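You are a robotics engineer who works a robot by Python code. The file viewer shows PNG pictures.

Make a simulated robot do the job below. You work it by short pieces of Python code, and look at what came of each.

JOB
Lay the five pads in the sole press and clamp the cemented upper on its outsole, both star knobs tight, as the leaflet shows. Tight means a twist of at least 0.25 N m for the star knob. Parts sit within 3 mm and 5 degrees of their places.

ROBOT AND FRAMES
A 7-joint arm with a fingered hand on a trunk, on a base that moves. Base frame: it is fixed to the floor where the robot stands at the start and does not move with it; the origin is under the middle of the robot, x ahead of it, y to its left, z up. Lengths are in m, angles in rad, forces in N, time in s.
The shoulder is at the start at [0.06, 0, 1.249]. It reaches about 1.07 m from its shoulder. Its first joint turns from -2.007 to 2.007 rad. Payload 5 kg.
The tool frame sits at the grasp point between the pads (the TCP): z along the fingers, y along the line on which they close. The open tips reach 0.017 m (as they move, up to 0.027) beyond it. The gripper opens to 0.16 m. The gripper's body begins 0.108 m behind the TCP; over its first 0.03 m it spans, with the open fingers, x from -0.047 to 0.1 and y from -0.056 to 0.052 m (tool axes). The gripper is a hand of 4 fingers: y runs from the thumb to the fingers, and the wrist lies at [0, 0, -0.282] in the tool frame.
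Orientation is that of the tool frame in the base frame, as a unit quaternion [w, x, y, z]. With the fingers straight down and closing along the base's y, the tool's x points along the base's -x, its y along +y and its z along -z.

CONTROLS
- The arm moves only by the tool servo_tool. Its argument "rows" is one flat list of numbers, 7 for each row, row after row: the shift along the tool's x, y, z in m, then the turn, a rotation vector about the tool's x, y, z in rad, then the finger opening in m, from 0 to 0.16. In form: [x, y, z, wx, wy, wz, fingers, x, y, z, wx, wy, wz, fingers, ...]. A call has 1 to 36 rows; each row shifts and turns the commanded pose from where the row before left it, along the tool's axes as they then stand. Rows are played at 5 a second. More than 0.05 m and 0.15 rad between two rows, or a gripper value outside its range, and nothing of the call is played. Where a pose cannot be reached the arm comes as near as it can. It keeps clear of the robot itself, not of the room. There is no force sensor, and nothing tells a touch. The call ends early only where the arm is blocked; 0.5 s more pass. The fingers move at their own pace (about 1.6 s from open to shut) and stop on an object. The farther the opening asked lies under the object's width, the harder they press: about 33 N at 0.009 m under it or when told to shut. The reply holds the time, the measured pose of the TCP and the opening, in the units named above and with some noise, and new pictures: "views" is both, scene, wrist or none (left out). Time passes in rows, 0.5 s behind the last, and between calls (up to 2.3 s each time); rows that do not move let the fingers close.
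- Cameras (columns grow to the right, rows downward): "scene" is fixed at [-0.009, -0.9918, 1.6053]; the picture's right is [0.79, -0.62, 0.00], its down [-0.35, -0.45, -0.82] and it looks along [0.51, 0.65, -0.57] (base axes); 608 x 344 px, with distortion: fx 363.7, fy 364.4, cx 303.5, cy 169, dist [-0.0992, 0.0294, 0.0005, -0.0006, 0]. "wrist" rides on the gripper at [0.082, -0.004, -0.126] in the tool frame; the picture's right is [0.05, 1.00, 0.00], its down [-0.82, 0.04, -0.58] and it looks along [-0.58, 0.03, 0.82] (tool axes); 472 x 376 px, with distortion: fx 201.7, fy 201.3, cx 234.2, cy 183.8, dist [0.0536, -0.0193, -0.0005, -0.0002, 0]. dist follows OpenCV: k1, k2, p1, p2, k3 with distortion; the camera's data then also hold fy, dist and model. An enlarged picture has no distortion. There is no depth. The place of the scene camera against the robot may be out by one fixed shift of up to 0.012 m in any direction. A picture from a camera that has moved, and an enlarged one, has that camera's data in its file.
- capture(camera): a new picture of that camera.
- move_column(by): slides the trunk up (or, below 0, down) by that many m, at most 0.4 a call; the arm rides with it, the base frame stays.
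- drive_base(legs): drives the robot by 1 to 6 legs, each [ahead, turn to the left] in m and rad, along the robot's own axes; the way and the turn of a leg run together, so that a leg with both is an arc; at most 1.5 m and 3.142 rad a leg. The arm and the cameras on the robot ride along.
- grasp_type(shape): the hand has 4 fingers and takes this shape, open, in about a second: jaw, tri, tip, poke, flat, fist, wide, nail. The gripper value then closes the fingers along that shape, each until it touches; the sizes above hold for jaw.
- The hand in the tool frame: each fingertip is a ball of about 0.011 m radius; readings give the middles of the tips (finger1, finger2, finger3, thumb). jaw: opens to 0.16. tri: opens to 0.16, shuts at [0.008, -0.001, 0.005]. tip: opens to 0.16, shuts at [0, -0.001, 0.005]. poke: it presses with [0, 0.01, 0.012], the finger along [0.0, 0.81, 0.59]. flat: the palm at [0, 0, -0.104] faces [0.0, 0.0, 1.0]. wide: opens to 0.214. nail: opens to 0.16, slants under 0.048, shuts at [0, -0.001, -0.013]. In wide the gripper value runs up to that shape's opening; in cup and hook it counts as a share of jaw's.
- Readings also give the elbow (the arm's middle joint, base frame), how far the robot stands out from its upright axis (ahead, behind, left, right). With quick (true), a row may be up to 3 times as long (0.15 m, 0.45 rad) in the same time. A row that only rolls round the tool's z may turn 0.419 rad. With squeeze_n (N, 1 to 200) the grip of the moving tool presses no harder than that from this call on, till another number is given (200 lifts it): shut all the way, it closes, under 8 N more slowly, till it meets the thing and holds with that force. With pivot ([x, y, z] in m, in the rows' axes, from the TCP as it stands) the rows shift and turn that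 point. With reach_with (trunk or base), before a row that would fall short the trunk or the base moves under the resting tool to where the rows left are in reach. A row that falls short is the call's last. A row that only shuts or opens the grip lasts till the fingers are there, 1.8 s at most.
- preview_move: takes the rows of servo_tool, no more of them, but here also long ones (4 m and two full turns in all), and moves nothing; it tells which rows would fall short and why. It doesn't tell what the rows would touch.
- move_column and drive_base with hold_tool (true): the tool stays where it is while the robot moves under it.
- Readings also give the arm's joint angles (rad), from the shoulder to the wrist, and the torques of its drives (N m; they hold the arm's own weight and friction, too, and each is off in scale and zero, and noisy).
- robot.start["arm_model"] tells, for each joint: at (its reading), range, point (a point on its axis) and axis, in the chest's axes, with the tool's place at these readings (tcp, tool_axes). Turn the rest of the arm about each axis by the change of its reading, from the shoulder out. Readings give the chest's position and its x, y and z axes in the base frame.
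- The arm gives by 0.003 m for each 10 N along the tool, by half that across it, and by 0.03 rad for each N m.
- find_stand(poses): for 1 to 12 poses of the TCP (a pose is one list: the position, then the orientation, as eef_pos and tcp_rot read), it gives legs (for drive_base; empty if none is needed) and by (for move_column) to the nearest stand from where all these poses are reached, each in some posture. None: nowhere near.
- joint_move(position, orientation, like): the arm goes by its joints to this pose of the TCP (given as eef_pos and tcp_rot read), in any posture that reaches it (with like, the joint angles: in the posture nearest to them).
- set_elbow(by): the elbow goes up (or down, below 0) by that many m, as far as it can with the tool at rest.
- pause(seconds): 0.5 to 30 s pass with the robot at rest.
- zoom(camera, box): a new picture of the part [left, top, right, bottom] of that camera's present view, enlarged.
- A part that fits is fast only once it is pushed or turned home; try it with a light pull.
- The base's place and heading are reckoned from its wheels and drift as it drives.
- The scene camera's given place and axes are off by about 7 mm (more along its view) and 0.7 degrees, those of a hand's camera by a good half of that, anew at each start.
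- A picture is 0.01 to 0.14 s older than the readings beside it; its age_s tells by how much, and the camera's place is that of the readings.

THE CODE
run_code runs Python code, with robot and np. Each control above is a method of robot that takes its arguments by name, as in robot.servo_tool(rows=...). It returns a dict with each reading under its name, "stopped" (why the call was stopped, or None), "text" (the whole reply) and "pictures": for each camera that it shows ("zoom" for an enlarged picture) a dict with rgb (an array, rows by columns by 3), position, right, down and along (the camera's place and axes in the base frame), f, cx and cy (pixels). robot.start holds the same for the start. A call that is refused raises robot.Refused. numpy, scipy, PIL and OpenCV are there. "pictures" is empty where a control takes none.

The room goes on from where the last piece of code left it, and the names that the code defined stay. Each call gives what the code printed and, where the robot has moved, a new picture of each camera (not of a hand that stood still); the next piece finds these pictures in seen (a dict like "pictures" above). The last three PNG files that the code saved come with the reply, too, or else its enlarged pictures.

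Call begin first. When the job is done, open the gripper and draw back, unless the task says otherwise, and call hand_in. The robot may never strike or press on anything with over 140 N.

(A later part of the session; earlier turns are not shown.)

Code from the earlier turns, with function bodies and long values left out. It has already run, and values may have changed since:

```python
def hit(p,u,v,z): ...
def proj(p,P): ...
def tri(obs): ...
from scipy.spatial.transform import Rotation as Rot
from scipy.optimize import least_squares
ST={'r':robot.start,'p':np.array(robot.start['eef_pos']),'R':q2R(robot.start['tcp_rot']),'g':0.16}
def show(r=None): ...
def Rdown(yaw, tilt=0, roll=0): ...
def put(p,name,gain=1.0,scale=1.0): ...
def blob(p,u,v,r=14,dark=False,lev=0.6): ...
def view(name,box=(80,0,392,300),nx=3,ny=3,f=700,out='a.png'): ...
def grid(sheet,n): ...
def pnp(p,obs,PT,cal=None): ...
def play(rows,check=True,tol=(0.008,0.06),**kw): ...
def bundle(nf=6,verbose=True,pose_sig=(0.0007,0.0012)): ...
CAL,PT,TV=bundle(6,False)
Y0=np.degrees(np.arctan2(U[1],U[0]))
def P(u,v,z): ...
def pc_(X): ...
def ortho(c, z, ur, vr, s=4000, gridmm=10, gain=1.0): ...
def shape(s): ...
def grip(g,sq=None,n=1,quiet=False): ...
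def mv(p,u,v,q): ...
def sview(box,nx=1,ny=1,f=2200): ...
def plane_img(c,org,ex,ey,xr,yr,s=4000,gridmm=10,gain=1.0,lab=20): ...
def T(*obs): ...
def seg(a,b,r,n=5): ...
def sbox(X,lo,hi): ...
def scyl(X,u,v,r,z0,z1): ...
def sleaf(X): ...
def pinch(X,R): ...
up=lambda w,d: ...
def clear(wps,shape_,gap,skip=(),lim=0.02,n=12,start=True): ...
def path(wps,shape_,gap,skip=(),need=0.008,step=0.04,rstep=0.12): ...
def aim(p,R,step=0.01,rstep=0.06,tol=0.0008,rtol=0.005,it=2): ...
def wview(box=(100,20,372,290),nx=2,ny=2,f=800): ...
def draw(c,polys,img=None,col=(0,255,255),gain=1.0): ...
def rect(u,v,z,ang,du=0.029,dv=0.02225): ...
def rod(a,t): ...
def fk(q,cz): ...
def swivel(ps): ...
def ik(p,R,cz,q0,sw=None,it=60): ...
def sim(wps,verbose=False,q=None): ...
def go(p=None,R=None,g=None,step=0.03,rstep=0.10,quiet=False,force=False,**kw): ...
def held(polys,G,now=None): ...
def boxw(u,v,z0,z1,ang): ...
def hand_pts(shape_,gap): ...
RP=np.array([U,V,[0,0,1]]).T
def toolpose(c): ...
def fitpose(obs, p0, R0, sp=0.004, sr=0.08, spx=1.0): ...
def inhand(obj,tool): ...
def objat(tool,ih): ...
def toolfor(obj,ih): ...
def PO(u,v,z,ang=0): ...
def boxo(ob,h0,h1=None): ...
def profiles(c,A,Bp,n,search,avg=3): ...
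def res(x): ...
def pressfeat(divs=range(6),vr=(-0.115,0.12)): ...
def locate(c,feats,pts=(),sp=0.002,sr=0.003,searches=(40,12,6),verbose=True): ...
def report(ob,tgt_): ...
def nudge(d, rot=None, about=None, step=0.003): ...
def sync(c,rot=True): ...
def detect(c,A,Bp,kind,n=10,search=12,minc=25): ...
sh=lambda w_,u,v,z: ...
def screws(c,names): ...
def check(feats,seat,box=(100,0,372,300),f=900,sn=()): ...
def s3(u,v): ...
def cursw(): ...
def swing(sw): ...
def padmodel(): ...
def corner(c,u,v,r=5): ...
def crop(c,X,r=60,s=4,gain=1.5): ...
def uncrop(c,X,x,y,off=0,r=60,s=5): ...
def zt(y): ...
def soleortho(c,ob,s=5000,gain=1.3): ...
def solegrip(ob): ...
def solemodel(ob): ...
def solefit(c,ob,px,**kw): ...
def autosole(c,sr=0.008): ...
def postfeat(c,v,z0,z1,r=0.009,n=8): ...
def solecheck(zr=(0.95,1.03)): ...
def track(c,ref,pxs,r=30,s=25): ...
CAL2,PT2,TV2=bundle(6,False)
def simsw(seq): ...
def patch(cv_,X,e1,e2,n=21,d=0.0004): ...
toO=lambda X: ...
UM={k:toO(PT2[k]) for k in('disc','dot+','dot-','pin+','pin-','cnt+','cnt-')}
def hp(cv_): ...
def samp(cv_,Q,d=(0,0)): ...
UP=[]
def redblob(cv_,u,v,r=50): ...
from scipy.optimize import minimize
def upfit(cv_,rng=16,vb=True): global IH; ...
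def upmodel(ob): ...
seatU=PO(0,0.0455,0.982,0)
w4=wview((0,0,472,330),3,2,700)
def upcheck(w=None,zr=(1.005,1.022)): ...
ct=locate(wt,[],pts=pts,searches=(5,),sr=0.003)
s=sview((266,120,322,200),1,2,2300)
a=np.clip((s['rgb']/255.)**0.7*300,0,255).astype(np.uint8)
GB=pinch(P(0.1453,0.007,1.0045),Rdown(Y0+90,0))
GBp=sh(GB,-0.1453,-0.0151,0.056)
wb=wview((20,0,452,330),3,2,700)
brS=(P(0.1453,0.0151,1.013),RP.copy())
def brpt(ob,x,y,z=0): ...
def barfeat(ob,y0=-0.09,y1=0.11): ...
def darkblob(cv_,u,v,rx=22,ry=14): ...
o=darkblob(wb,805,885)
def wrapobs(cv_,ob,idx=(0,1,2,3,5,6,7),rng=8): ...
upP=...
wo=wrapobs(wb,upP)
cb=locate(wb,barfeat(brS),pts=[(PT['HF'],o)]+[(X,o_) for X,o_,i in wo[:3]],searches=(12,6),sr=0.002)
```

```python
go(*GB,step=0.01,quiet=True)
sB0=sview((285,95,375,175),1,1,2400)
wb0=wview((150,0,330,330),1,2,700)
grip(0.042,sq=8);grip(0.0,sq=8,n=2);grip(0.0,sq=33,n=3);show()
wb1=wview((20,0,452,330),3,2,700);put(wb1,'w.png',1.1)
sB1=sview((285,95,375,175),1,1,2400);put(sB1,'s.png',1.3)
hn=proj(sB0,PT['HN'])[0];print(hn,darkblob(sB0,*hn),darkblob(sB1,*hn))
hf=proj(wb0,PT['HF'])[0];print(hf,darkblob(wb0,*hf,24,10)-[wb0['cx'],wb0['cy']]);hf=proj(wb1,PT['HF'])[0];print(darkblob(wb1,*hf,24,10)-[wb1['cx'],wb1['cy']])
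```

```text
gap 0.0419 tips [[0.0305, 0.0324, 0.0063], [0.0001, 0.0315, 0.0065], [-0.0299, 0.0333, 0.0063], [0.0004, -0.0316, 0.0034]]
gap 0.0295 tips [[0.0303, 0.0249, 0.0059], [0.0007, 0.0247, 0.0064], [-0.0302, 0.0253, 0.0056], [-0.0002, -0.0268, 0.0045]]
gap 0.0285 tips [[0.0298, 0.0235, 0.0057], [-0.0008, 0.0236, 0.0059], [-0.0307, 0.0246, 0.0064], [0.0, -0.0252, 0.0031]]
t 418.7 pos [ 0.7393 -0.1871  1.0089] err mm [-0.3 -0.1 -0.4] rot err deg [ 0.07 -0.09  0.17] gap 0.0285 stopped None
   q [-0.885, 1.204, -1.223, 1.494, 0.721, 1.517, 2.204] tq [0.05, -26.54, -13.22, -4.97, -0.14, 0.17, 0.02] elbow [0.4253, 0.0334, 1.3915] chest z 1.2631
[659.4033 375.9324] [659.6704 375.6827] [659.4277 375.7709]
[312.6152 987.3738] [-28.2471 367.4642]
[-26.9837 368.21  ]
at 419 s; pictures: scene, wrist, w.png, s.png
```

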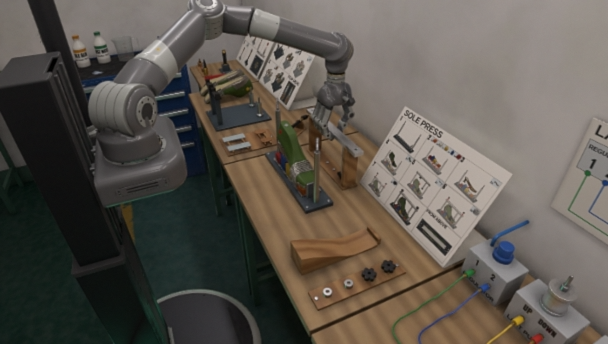

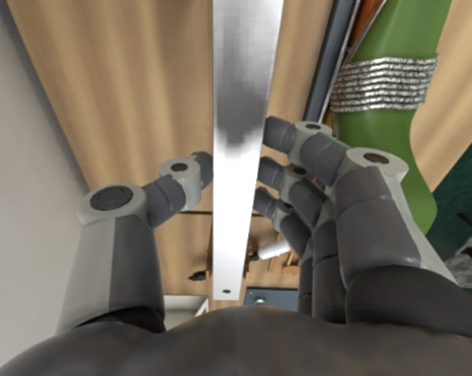

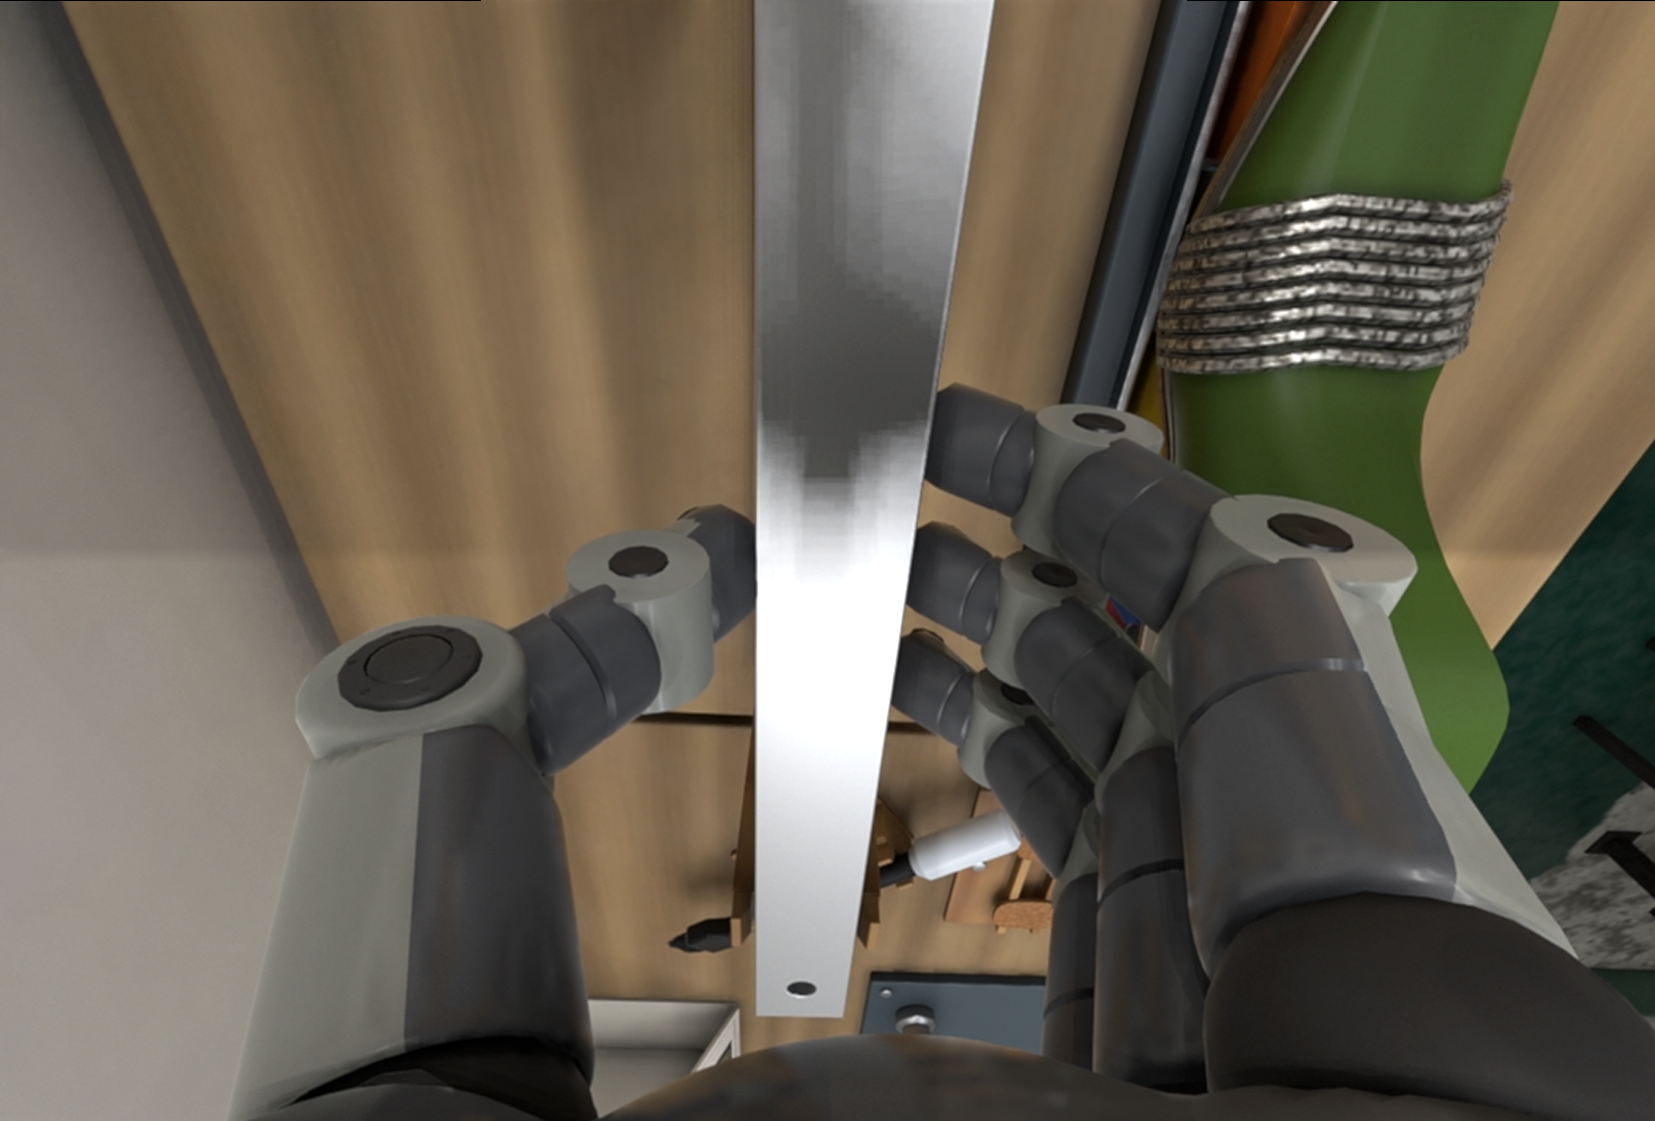

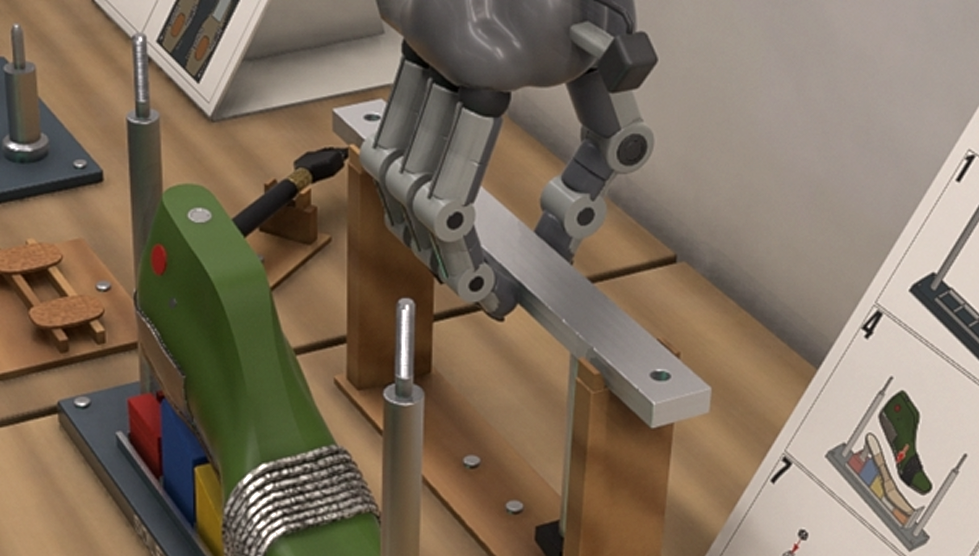

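```python
o=darkblob(wb1,801,988,24,10);wo=wrapobs(wb1,upP,(1,2,3,5,6,7))
cb1=locate(wb1,barfeat(brS,-0.1,-0.02)+barfeat(brS,0.06,0.11),pts=[(PT['HF'],o)]*2+[(X,o_) for X,o_,i in wo[:4]],searches=(12,6),sr=0.002);print(proj(cb1,PT['HF'])[0]-o,[np.round(o_-proj(cb1,X)[0],1) for X,o_,i in wo])
tp=toolpose(cb1);print('tool-cmd',np.round(RP.T@(tp[0]-ST['p'])*1000,1));IB0=inhand(brS,tp);IB=IB0
HFo=np.array([0,0.1554,0]);HNo=np.array([0,-0.1554,0])
def baredge(cv_,ob,ranges=((-0.1,-0.025),(0.06,0.11),(0.14,0.17))):
    cv_['fl']=cv_['rgb'].astype(np.float32);X=[];o=[];N=[]
    for y0,y1 in ranges:
        for A,Bp,kind,n in barfeat(ob,y0,y1):
            for t,oo,nn in detect(cv_,A,Bp,kind,10,7): X.append(ob[1].T@(A+(Bp-A)*t-ob[0]));o.append(oo);N.append(nn)
    return map(np.array,(X,o,N))
def brfit(cv_,scn=None,vb=True):
    global IB
    tl=toolpose(cv_);ob=objat(tl,IB);o0=objat(tl,IB0)
    a=cv_['rgb'].astype(float).mean(2);u,v=proj(cv_,brpt(ob,*HFo))[0]
    oh=darkblob(cv_,u,v,24,12);oh=darkblob(cv_,*oh,24,10)
    X,o,N=baredge(cv_,ob)
    def res(x):
        R=o0[1]@Rot.from_rotvec(x[3:]).as_matrix();p=o0[0]+o0[1]@x[:3]
        e=((proj(cv_,p+X@R.T)-o)*N).sum(1)
        return np.r_[e/1.0,(proj(cv_,p+R@HFo)[0]-oh)/0.3,x[:3]/[0.002,0.0005,0.001],x[3:]/[0.1,0.02,0.03]]
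    s_=least_squares(res,np.zeros(6),x_scale=0.001,loss='soft_l1');x=s_.x
    ob=(o0[0]+o0[1]@x[:3],o0[1]@Rot.from_rotvec(x[3:]).as_matrix());IB=inhand(ob,tl)
    if vb: print('  bridge in-hand change mm',np.round(x[:3]*1000,2),'deg',np.round(np.degrees(x[3:]),2),'n',len(X),'med px %.2f'%np.median(np.abs(s_.fun[:len(X)])),'hole px',np.round(oh-[cv_['cx'],cv_['cy']],1))
    return ob
brfit(cb1)
nudge((0,0,10),step=0.002)
w_=wview((150,0,330,330),1,2,700);ob=brfit(w_);show()
robot.pause(seconds=2);w_=wview((150,0,330,330),1,2,700);ob=brfit(w_)
s=sview((285,95,375,175),1,1,2400)
def brmodel(ob):
    cir=lambda y,z=0:[brpt(ob,0.005*np.cos(a),y+0.005*np.sin(a),z) for a in np.linspace(0,6.3,16)]
    return [cir(-.1554),cir(.1554),[brpt(ob,x,y) for x,y in[(-.016,-.175),(.016,-.175),(.016,.175),(-.016,.175),(-.016,-.175)]]]
put(draw(s,brmodel(ob),gain=1.3),'s.png',1,1.5)
```

```text
locate n 64 inl 57 med px 0.20 shift mm [ 0.55 -1.46  0.51] mrad [-3.5  1.  -1.6]
[-0.0733 -0.8229] [array([ 0. , -0.5]), array([ 0.4, -0. ]), array([-0.5, -0. ]), array([-0.2, -0.1]), array([-0.1, -0.2]), array([-0.4,  0.3])]
tool-cmd [ 0.6 -1.3 -0.6]
  bridge in-hand change mm [-0.05  0.51 -0.46] deg [ 0.11 -0.67 -0.01] n 60 med px 0.37 hole px [-26.9 368.5]
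  bridge in-hand change mm [-0.11  0.69 -0.52] deg [ 0.37 -0.8  -0.1 ] n 60 med px 0.31 hole px [-27.5 370.6]
t 420.2 pos [ 0.7394 -0.1873  1.0173] err mm [-0.2 -0.3 -2. ] rot err deg [-0.04 -0.32  0.17] gap 0.0285 stopped None
   q [-0.89, 1.19, -1.232, 1.499, 0.705, 1.524, 2.203] tq [0.07, -28.35, -15.17, -5.26, -0.13, 0.19, 0.03] elbow [0.424, 0.0334, 1.3917] chest z 1.2631
  bridge in-hand change mm [-0.09  0.78 -0.39] deg [ 0.32 -0.79 -0.09] n 60 med px 0.33 hole px [-27.5 370.7]
at 422 s; pictures: scene, wrist, s.png
```

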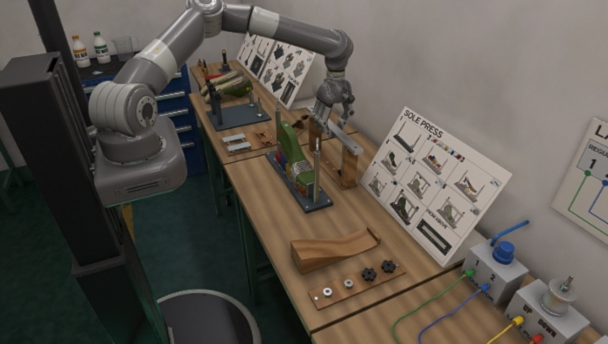

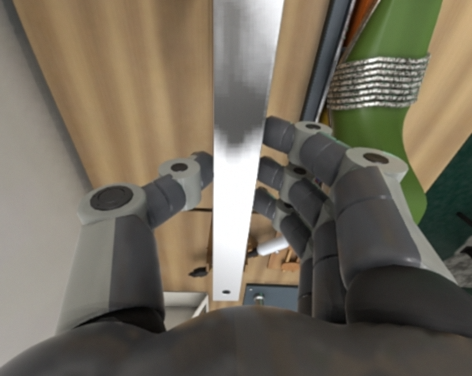

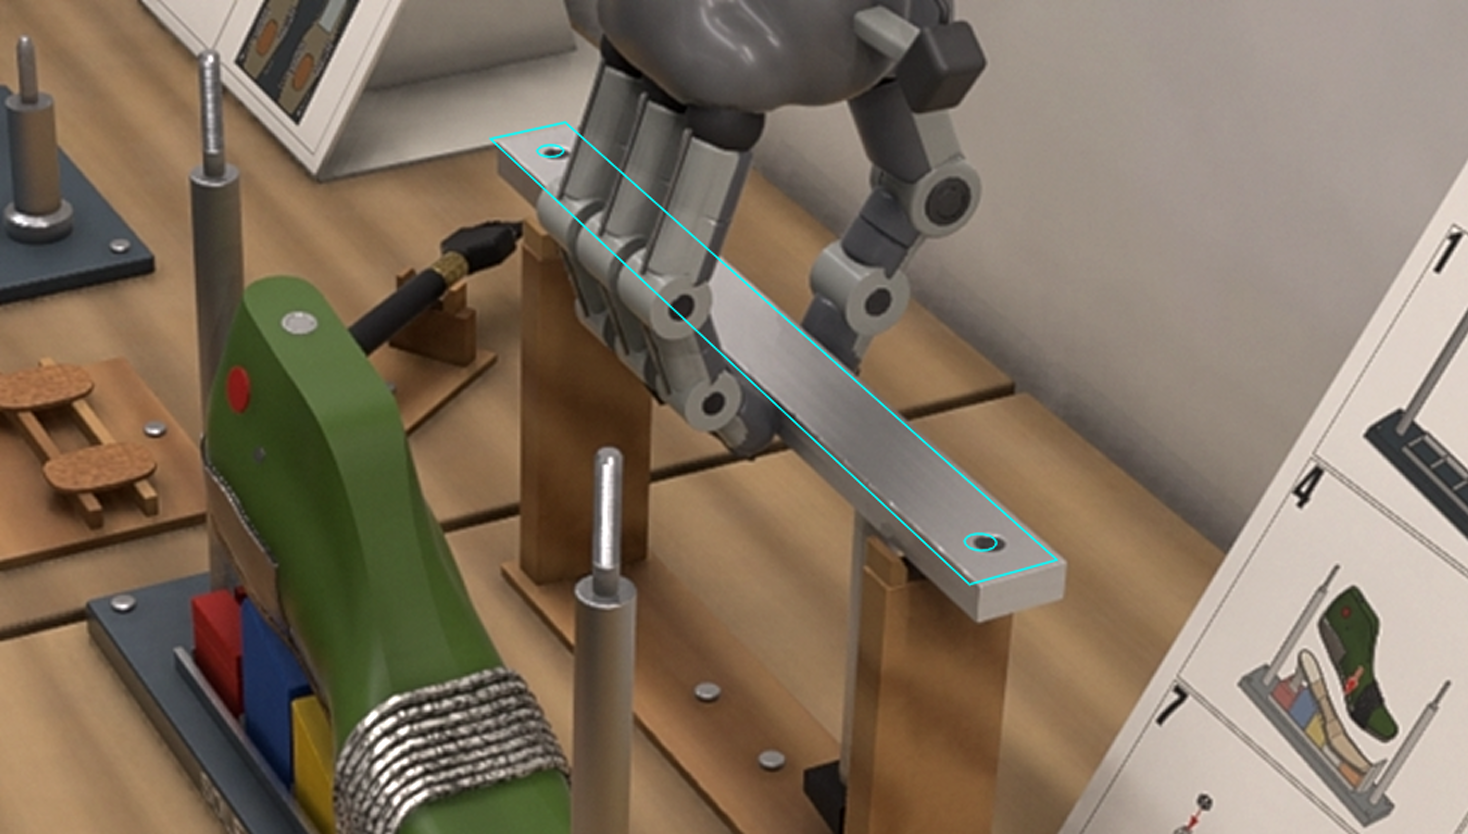

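```python
bias=inhand((IB0[0],IB0[1]),inhand(brfit(cb1),toolpose(cb1)))   # fit -> reference
def brobj(cv_):
    ob=brfit(cv_);return objat(ob,bias)
ob=brobj(w_);IBc=inhand(ob,toolpose(w_))
seatB=PO(0,0,1.0975+0.015,0)
T1=toolfor(up(brS,0.118),IBc);T2=toolfor(up(seatB,0.018),IBc);T3=toolfor(up(seatB,0.008),IBc)
go(ST['p']+[0,0,0.02],step=0.005,quiet=True);go(*T1,step=0.015,quiet=True);go(*T2,step=0.015,quiet=True);go(*T3,step=0.004)
w5=wview((20,0,452,330),3,2,700);ob=brobj(w5);report(ob,seatB);put(w5,'w.png',1.1)
s=sview((262,85,352,185),1,1,2400);put(draw(s,brmodel(ob)[:2],gain=1.3),'s.png',1,1.5)
```

```text
bridge in-hand change mm [-0.07  0.5  -0.55] deg [ 0.15 -0.7  -0.01] n 60 med px 0.36 hole px [-26.9 368.5]
  bridge in-hand change mm [-0.09  0.77 -0.43] deg [ 0.34 -0.76 -0.09] n 60 med px 0.34 hole px [-27.5 370.7]
t 428.2 pos [ 0.5941 -0.1727  1.1144] err mm [-0.7 -1.6 -1.7] rot err deg [-0.17 -0.01  0.03] gap 0.0285 stopped None
   q [-1.253, 0.915, -1.473, 1.967, 0.539, 1.489, 2.115] tq [0.17, -19.14, -13.43, -8.02, -0.06, 0.01, -0.13] elbow [0.3094, 0.0828, 1.4975] chest z 1.2638
   predicted [-1.25  0.91 -1.47  1.96  0.54  1.49  2.12]
  bridge in-hand change mm [-0.16  0.37 -1.08] deg [ 0.59 -1.01 -0.14] n 60 med px 0.29 hole px [-27.4 370.2]
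  object - target: mm [-1.97 -1.32  6.31] deg [ 0.03 -0.26 -0.11]
at 428 s; pictures: scene, wrist, w.png, s.png
```

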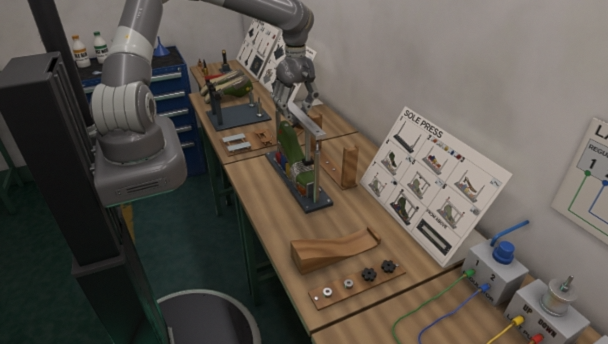

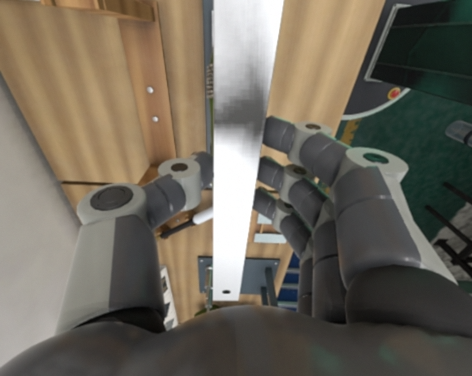

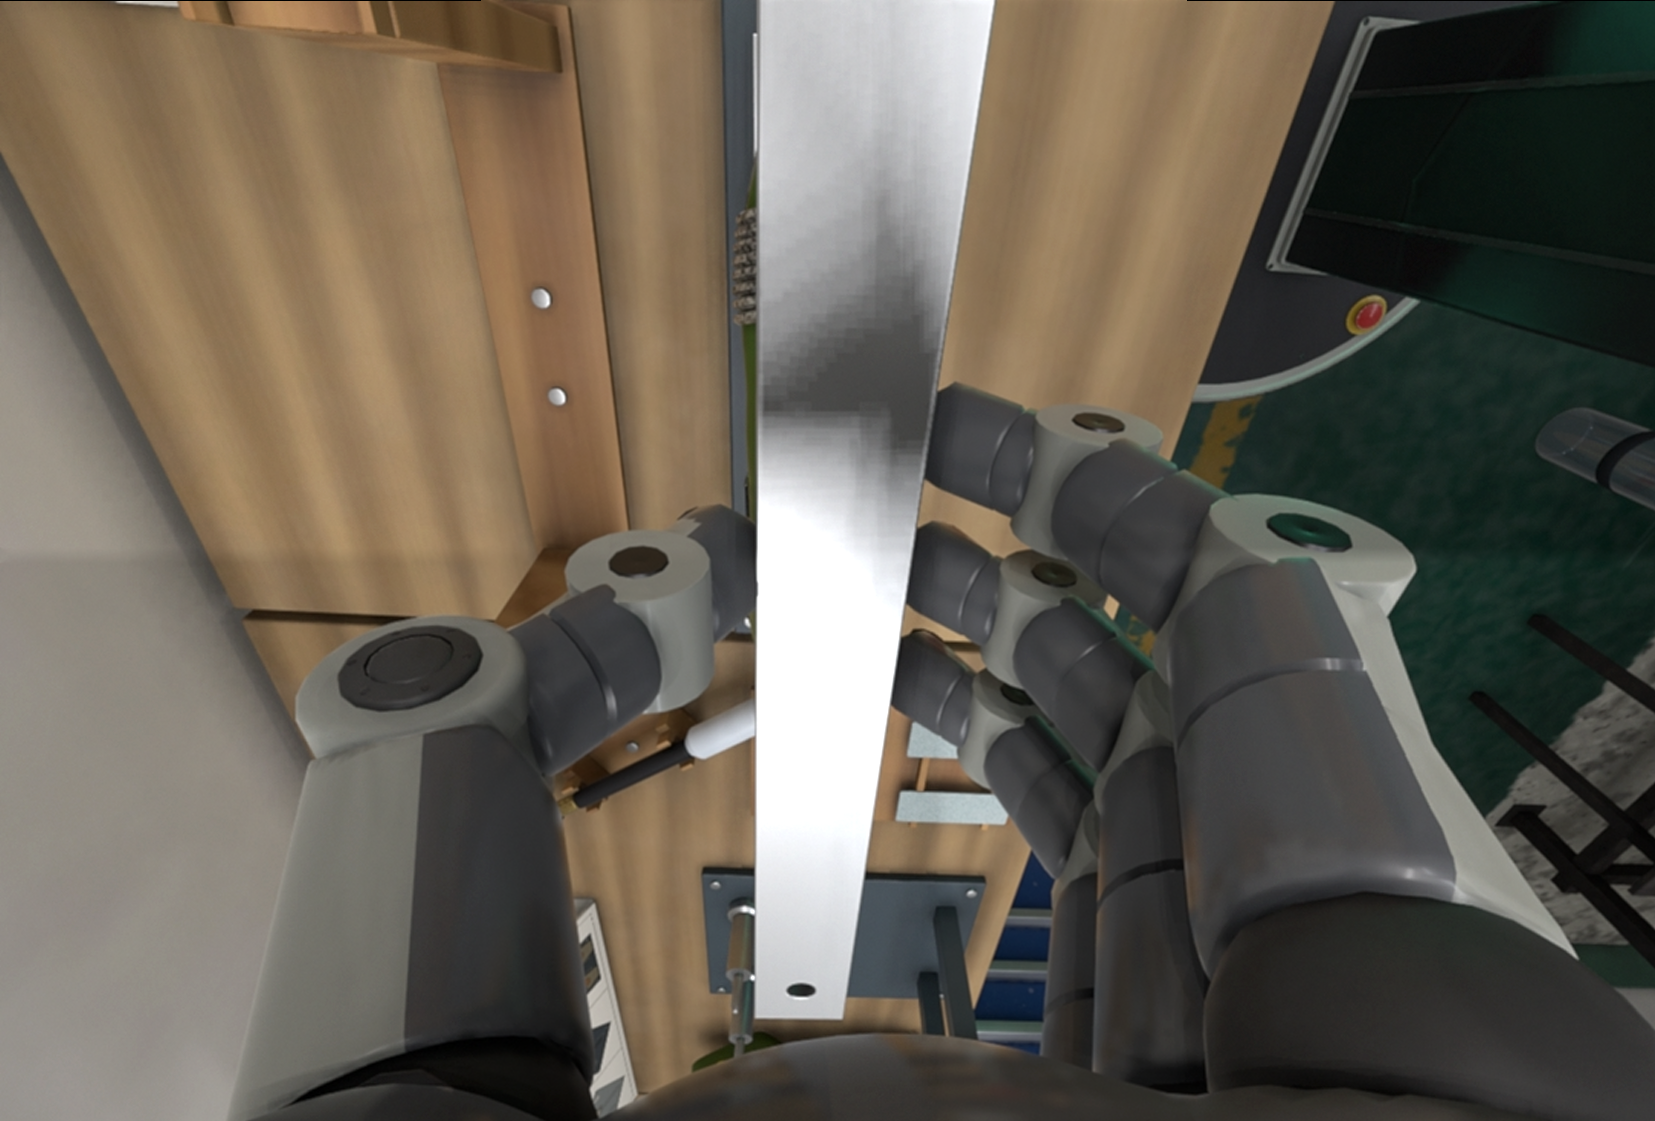

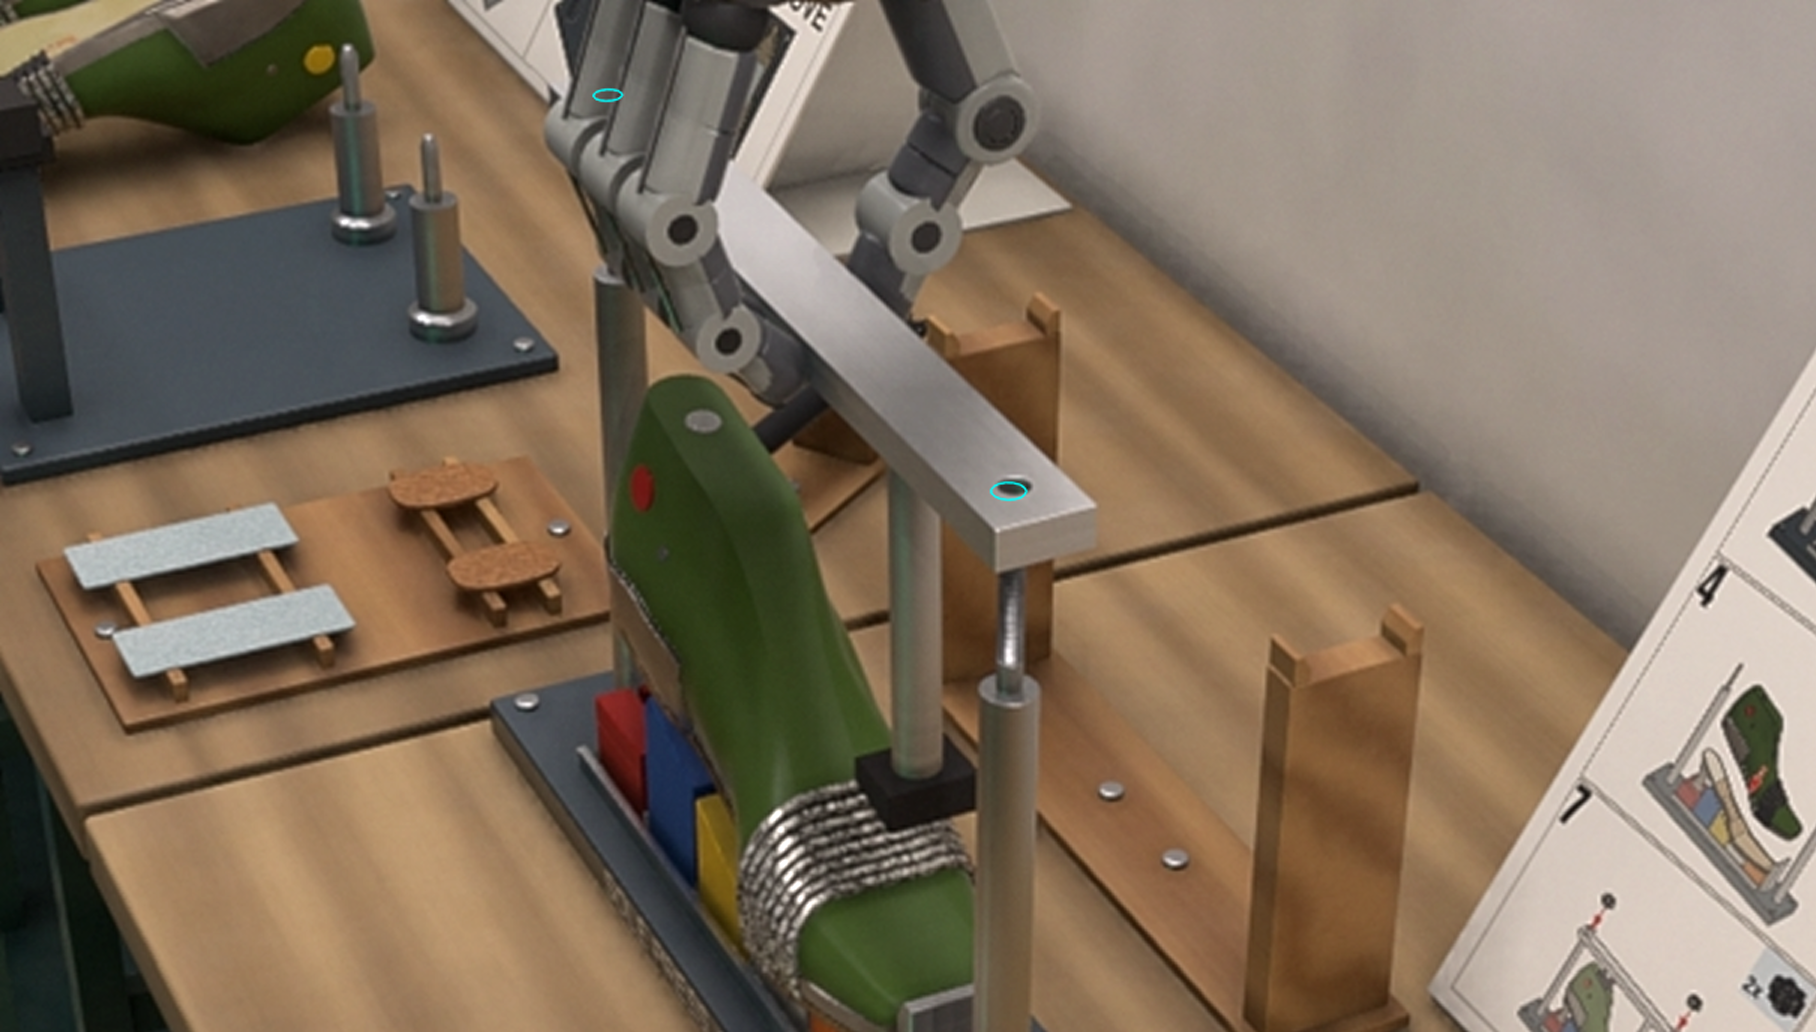

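```python
c4=locate(w4,postfeat(w4,0.1552,1.033,1.047,n=6),pts=screws(w4,['S1','S2']),searches=(14,6,4),sr=0.002)
def bl(cv_,u,v,r=12):
    for i in range(2): u,v=blob(cv_,u,v,r=r,lev=0.5)
    return u,v
LM={}
for k,obs in dict(K1=[(c4,689,974),(cb,883,944),(cb1,885,992),(s,524/1.5,345/1.5)],K2=[(c4,1004,987),(s,22/1.5,449/1.5)],BR=[(c4,581,808),(ct,425,1012)]).items():
    X,e=tri([(a,*bl(a,u,v,10)) for a,u,v in obs]);LM[k]=X;print(k,np.round(pc_(X)*1000,1),np.round(e*1000,2))
print(np.round(pc_(PT2['brushs'])*1000,1))
def brcheck(w=None,sc=True):
    w=w or wview((120,0,330,330),2,2,700)
    pts=screws(w,['S1','S2'])
    for k in LM:
        try: pts.append((LM[k],np.array(bl(w,*proj(w,LM[k])[0],10))))
        except Exception: pass
    c=locate(w,[],pts=pts,searches=(5,),sr=0.002);print('  res',[np.round(proj(c,X)[0]-o,1) for X,o in pts])
    ob=brobj(c);e,er=report(ob,seatB);print('  HN',np.round(pc_(brpt(ob,*HNo))*1000,1),'HF',np.round(pc_(brpt(ob,*HFo))*1000,1))
    return c,ob,e,er
c,ob,e,er=brcheck(w5)
def scenehole(s,ob):
    X=brpt(ob,*HNo);o=darkblob(s,*proj(s,X)[0],18,11);o=darkblob(s,*o,18,11);print('  scene hole - model px',np.round(o-proj(s,X)[0],1),'hole at model z',np.round(pc_(hit(s,*o,X[2]))*1000,1));return o
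o=scenehole(s,ob)
print('TN',np.round(pc_(PT['TN'])*1000,1),'TF',np.round(pc_(PT['TF'])*1000,1))
stud=lambda v:[[P(0,v,1.051),P(0,v,1.125)],[P(0.009*np.cos(a),v+0.009*np.sin(a),1.050) for a in np.linspace(0,6.3,24)]]
a=draw(s,brmodel(ob)[:1]+stud(-0.1552),gain=1.3);put(a[290:500,590:760],'s.png',1,5)
```

```text
locate n 12 inl 11 med px 0.24 shift mm [-1.38 -0.1  -0.2 ] mrad [-0.   0.3  0.1]
K1 [ 71.6 477.6 859.6] [0.1  0.11 0.27 0.06]
K2 [-163.7  477.4  859.1] [0.48 0.48]
BR [129.6 306.9 857.9] [0.29 0.29]
[130.2 309.2 856.5]
  locate n 0 inl 1 med px 0.00 shift mm [ 1.32 -1.21  0.28] mrad [-0.9 -1.   1.6]
  res [array([-0.3, -0. ]), array([-0.5,  0.1]), array([0.2, 0.5]), array([ 0.1, -0.5]), array([ 0.7, -0.3])]
  bridge in-hand change mm [-0.16  0.36 -1.06] deg [ 0.58 -1.01 -0.14] n 60 med px 0.31 hole px [-27.4 370.2]
  object - target: mm [-0.66 -2.67  6.51] deg [-0.02 -0.31 -0.02]
  HN [  -0.7 -158.1 1119.1] HF [  -0.6  152.7 1118.9]
  scene hole - model px [-1.  -2.7] hole at model z [  -0.1 -155.8 1119.1]
TN [   0.  -155.2 1097.6] TF [  -0.   155.2 1097. ]
at 428 s; pictures: s.png
```

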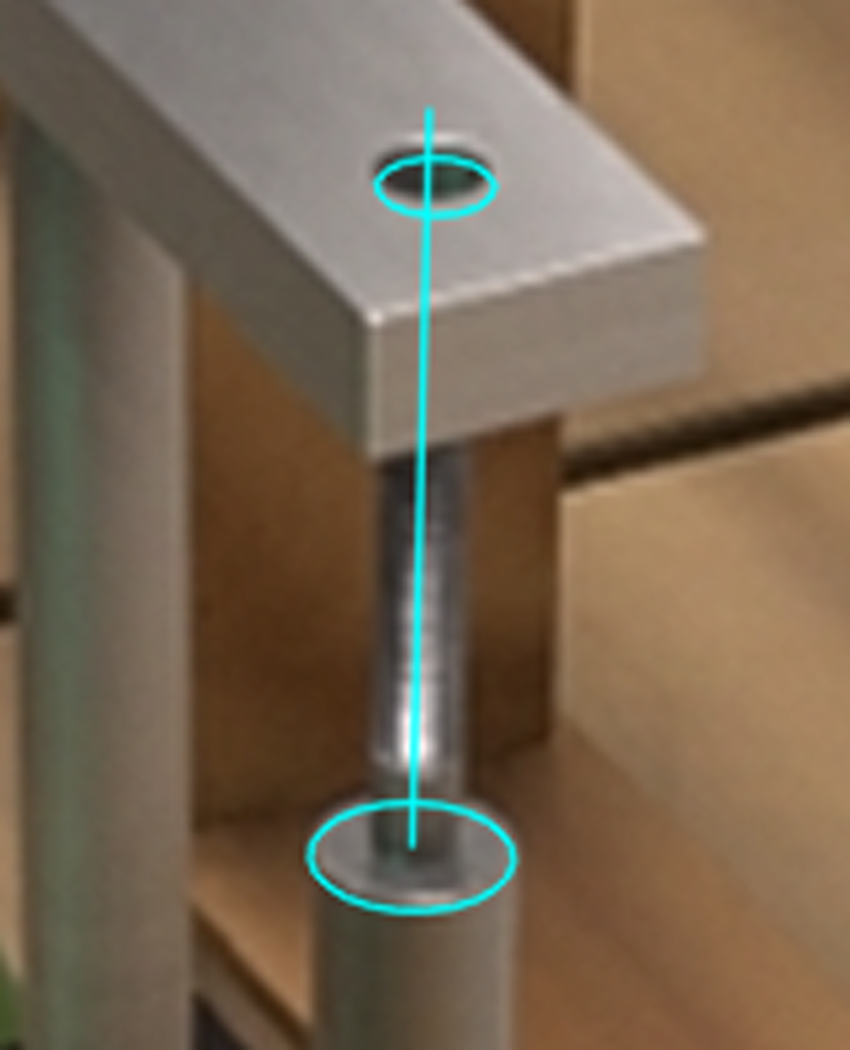

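```python
nudge((0.7,2.0,-4.0),step=0.002)
c,ob,e,er=brcheck();show()
s=sview((295,115,335,160),1,1,2400);o=scenehole(s,ob)
a=draw(s,brmodel(ob)[:1]+stud(-0.1552),gain=1.3);u,v=o.astype(int);put(a[max(0,v-40):v+170,u-85:u+85],'s.png',1,4)
```

```text
locate n 0 inl 1 med px 0.00 shift mm [1.06 0.42 0.6 ] mrad [-0.1 -0.5  0.9]
  res [array([-0.3,  0. ]), array([-0.3,  0.2]), array([-0.2,  0. ]), array([ 0.2, -0. ]), array([ 0.7, -0.2])]
  bridge in-hand change mm [-0.12  0.25 -1.37] deg [ 0.51 -0.8  -0.02] n 60 med px 0.31 hole px [-26.6 368.6]
  object - target: mm [ 1.03 -0.55  2.79] deg [-0.05 -0.24  0.16]
  HN [   1.5 -155.9 1115.4] HF [   0.6  154.9 1115.2]
t 429.3 pos [ 0.5952 -0.1706  1.1111] err mm [-0.7 -1.3 -1. ] rot err deg [-0.26 -0.08  0.03] gap 0.0282 stopped None
   q [-1.251, 0.922, -1.466, 1.963, 0.548, 1.487, 2.117] tq [-0.04, -18.48, -13.22, -8.06, -0.01, -0.06, -0.06] elbow [0.3096, 0.0864, 1.496] chest z 1.2638
  scene hole - model px [-0.5 -5.7] hole at model z [   3.5 -151.4 1115.4]
at 429 s; pictures: scene, wrist, s.png
```

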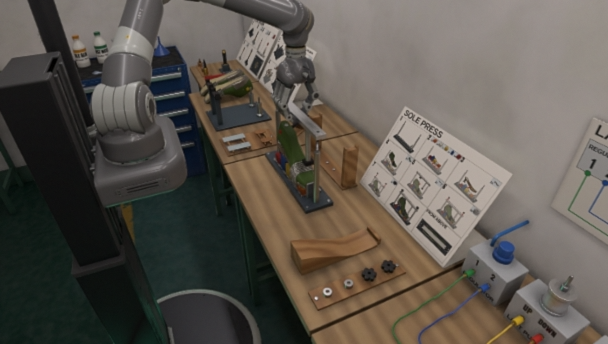

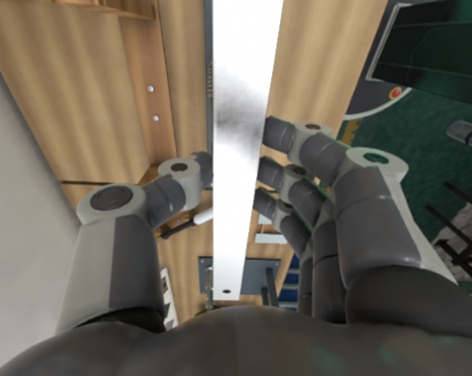

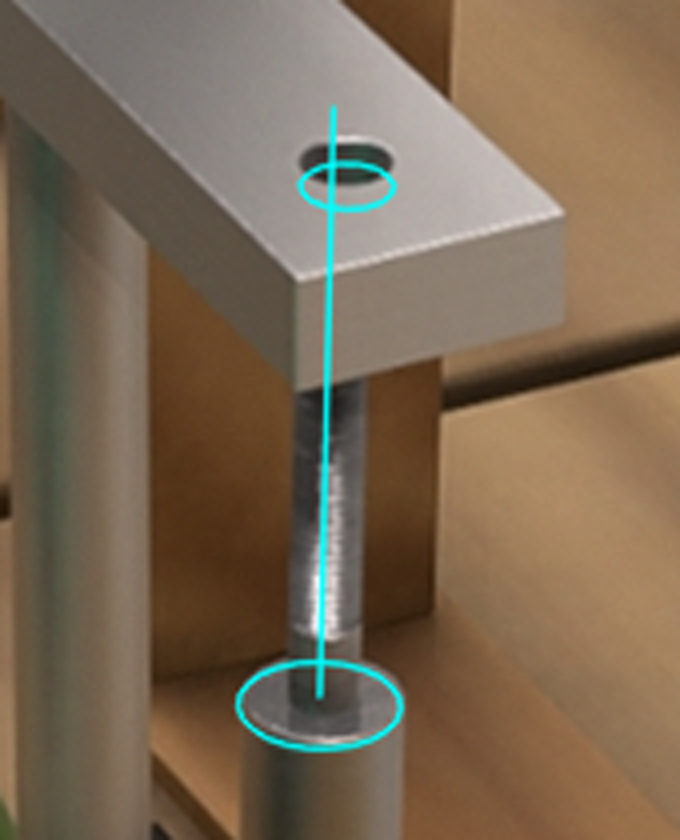

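```python
nudge((-0.8,0.3,-2.0),rot=(0,0,-0.12),step=0.002)
def brstep(dz):
    if dz: nudge((0,0,dz),step=0.002)
    c,ob,e,er=brcheck();s=sview((295,115,335,160),1,1,2400);o=scenehole(s,ob);print('  tq',ST['r']['joint torques'],'gap',ST['r']['finger_gap']);return c,ob,s,o
c,ob,s,o=brstep(0)
c,ob,s,o=brstep(-4)
c,ob,s,o=brstep(-3)
a=draw(s,brmodel(ob)[:1]+stud(-0.1552),gain=1.3);u,v=o.astype(int);put(a[max(0,v-40):v+170,u-85:u+85],'s.png',1,4)
```

```text
locate n 0 inl 1 med px 0.00 shift mm [ 1.34 -0.26 -0.34] mrad [-1.1 -0.8  1.6]
  res [array([-0.3,  0.1]), array([-0.5,  0.2]), array([0.2, 0. ]), array([ 0.2, -0.3]), array([ 0.5, -0.4])]
  bridge in-hand change mm [-0.07  0.22 -1.27] deg [ 0.48 -0.7   0.  ] n 60 med px 0.30 hole px [-26.6 368.6]
  object - target: mm [-0.77 -1.03 -0.45] deg [-0.08 -0.12  0.17]
  HN [  -0.3 -156.4 1112.3] HF [  -1.2  154.4 1111.8]
  scene hole - model px [-1.  -5.7] hole at model z [   1.6 -151.8 1112.3]
  tq [0.35, -19.71, -13.65, -8.0, -0.09, 0.07, -0.05] gap 0.0282
  locate n 0 inl 1 med px 0.00 shift mm [ 1.17 -0.98  1.61] mrad [ 0.2 -0.6  0.7]
  res [array([-0.1, -0.2]), array([-0.4,  0.2]), array([-0.1,  0.4]), array([ 0.2, -0.1]), array([ 0.5, -0.2])]
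  bridge in-hand change mm [-0.1   0.2  -1.46] deg [ 0.55 -0.72 -0.01] n 60 med px 0.28 hole px [-26.6 368.5]
  object - target: mm [ 0.31 -0.15 -4.02] deg [-0.09  0.    0.19]
  HN [   0.8 -155.5 1108.7] HF [  -0.2  155.3 1108.2]
  scene hole - model px [-1.4 -5.2] hole at model z [   2.3 -151.3 1108.7]
  tq [0.21, -19.21, -13.41, -7.99, -0.08, 0.02, -0.05] gap 0.0282
  locate n 0 inl 1 med px 0.00 shift mm [ 1.43 -1.39  0.51] mrad [-0.4 -0.8  0. ]
  res [array([-0. , -0.2]), array([-0.4,  0.1]), array([-0.2,  0.4]), array([ 0. , -0.3]), array([ 0.4, -0.1])]
  bridge in-hand change mm [-0.03  0.4  -1.02] deg [ 0.34 -0.77  0.03] n 60 med px 0.32 hole px [-26.5 368.5]
  object - target: mm [-0.43 -0.09 -6.9 ] deg [-0.25 -0.09  0.23]
  HN [   0.2 -155.5 1106.3] HF [  -1.   155.3 1104.9]
  scene hole - model px [-1.8 -3. ] hole at model z [   0.7 -152.8 1106.3]
  tq [-0.44, -19.15, -14.2, -7.29, -0.02, -0.07, -0.01] gap 0.0282
at 431 s; pictures: scene, wrist, s.png
```

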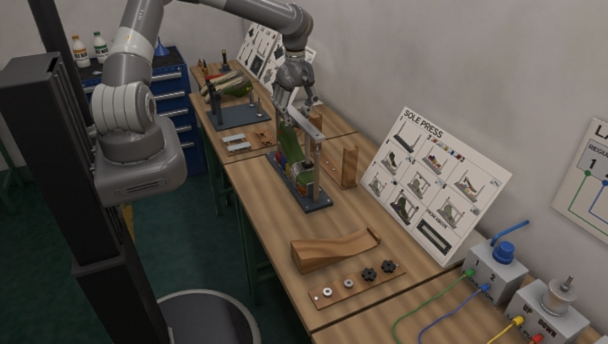

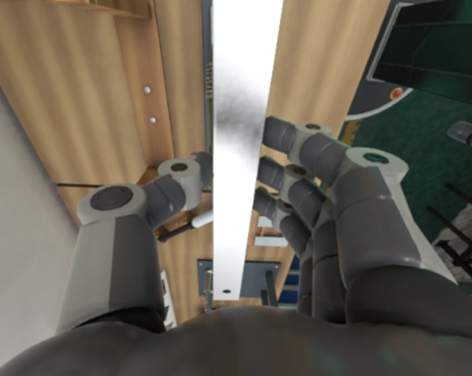

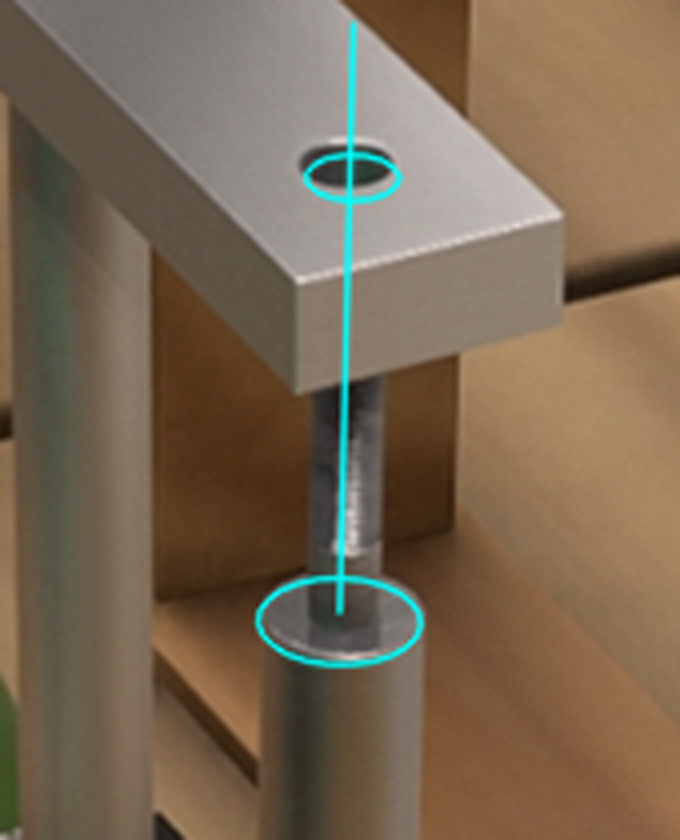

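```python
nudge((0,0,-22),step=0.002)
w6=wview((120,0,330,330),2,2,700);put(w6,'w.png',1.0)
s=sview((262,95,352,195),1,1,2400);put(s,'s.png',1.3,1.5);show()
```

```text
t 433.8 pos [ 0.5954 -0.1706  1.0797] err mm [ 0.2 -1.8 -1.4] rot err deg [-0.17 -0.01  0.15] gap 0.0282 stopped None
   q [-1.23, 0.965, -1.419, 1.991, 0.628, 1.435, 2.103] tq [0.13, -19.52, -13.84, -7.25, -0.06, -0.05, -0.04] elbow [0.3205, 0.0923, 1.481] chest z 1.2638
at 434 s; pictures: scene, wrist, w.png, s.png
```

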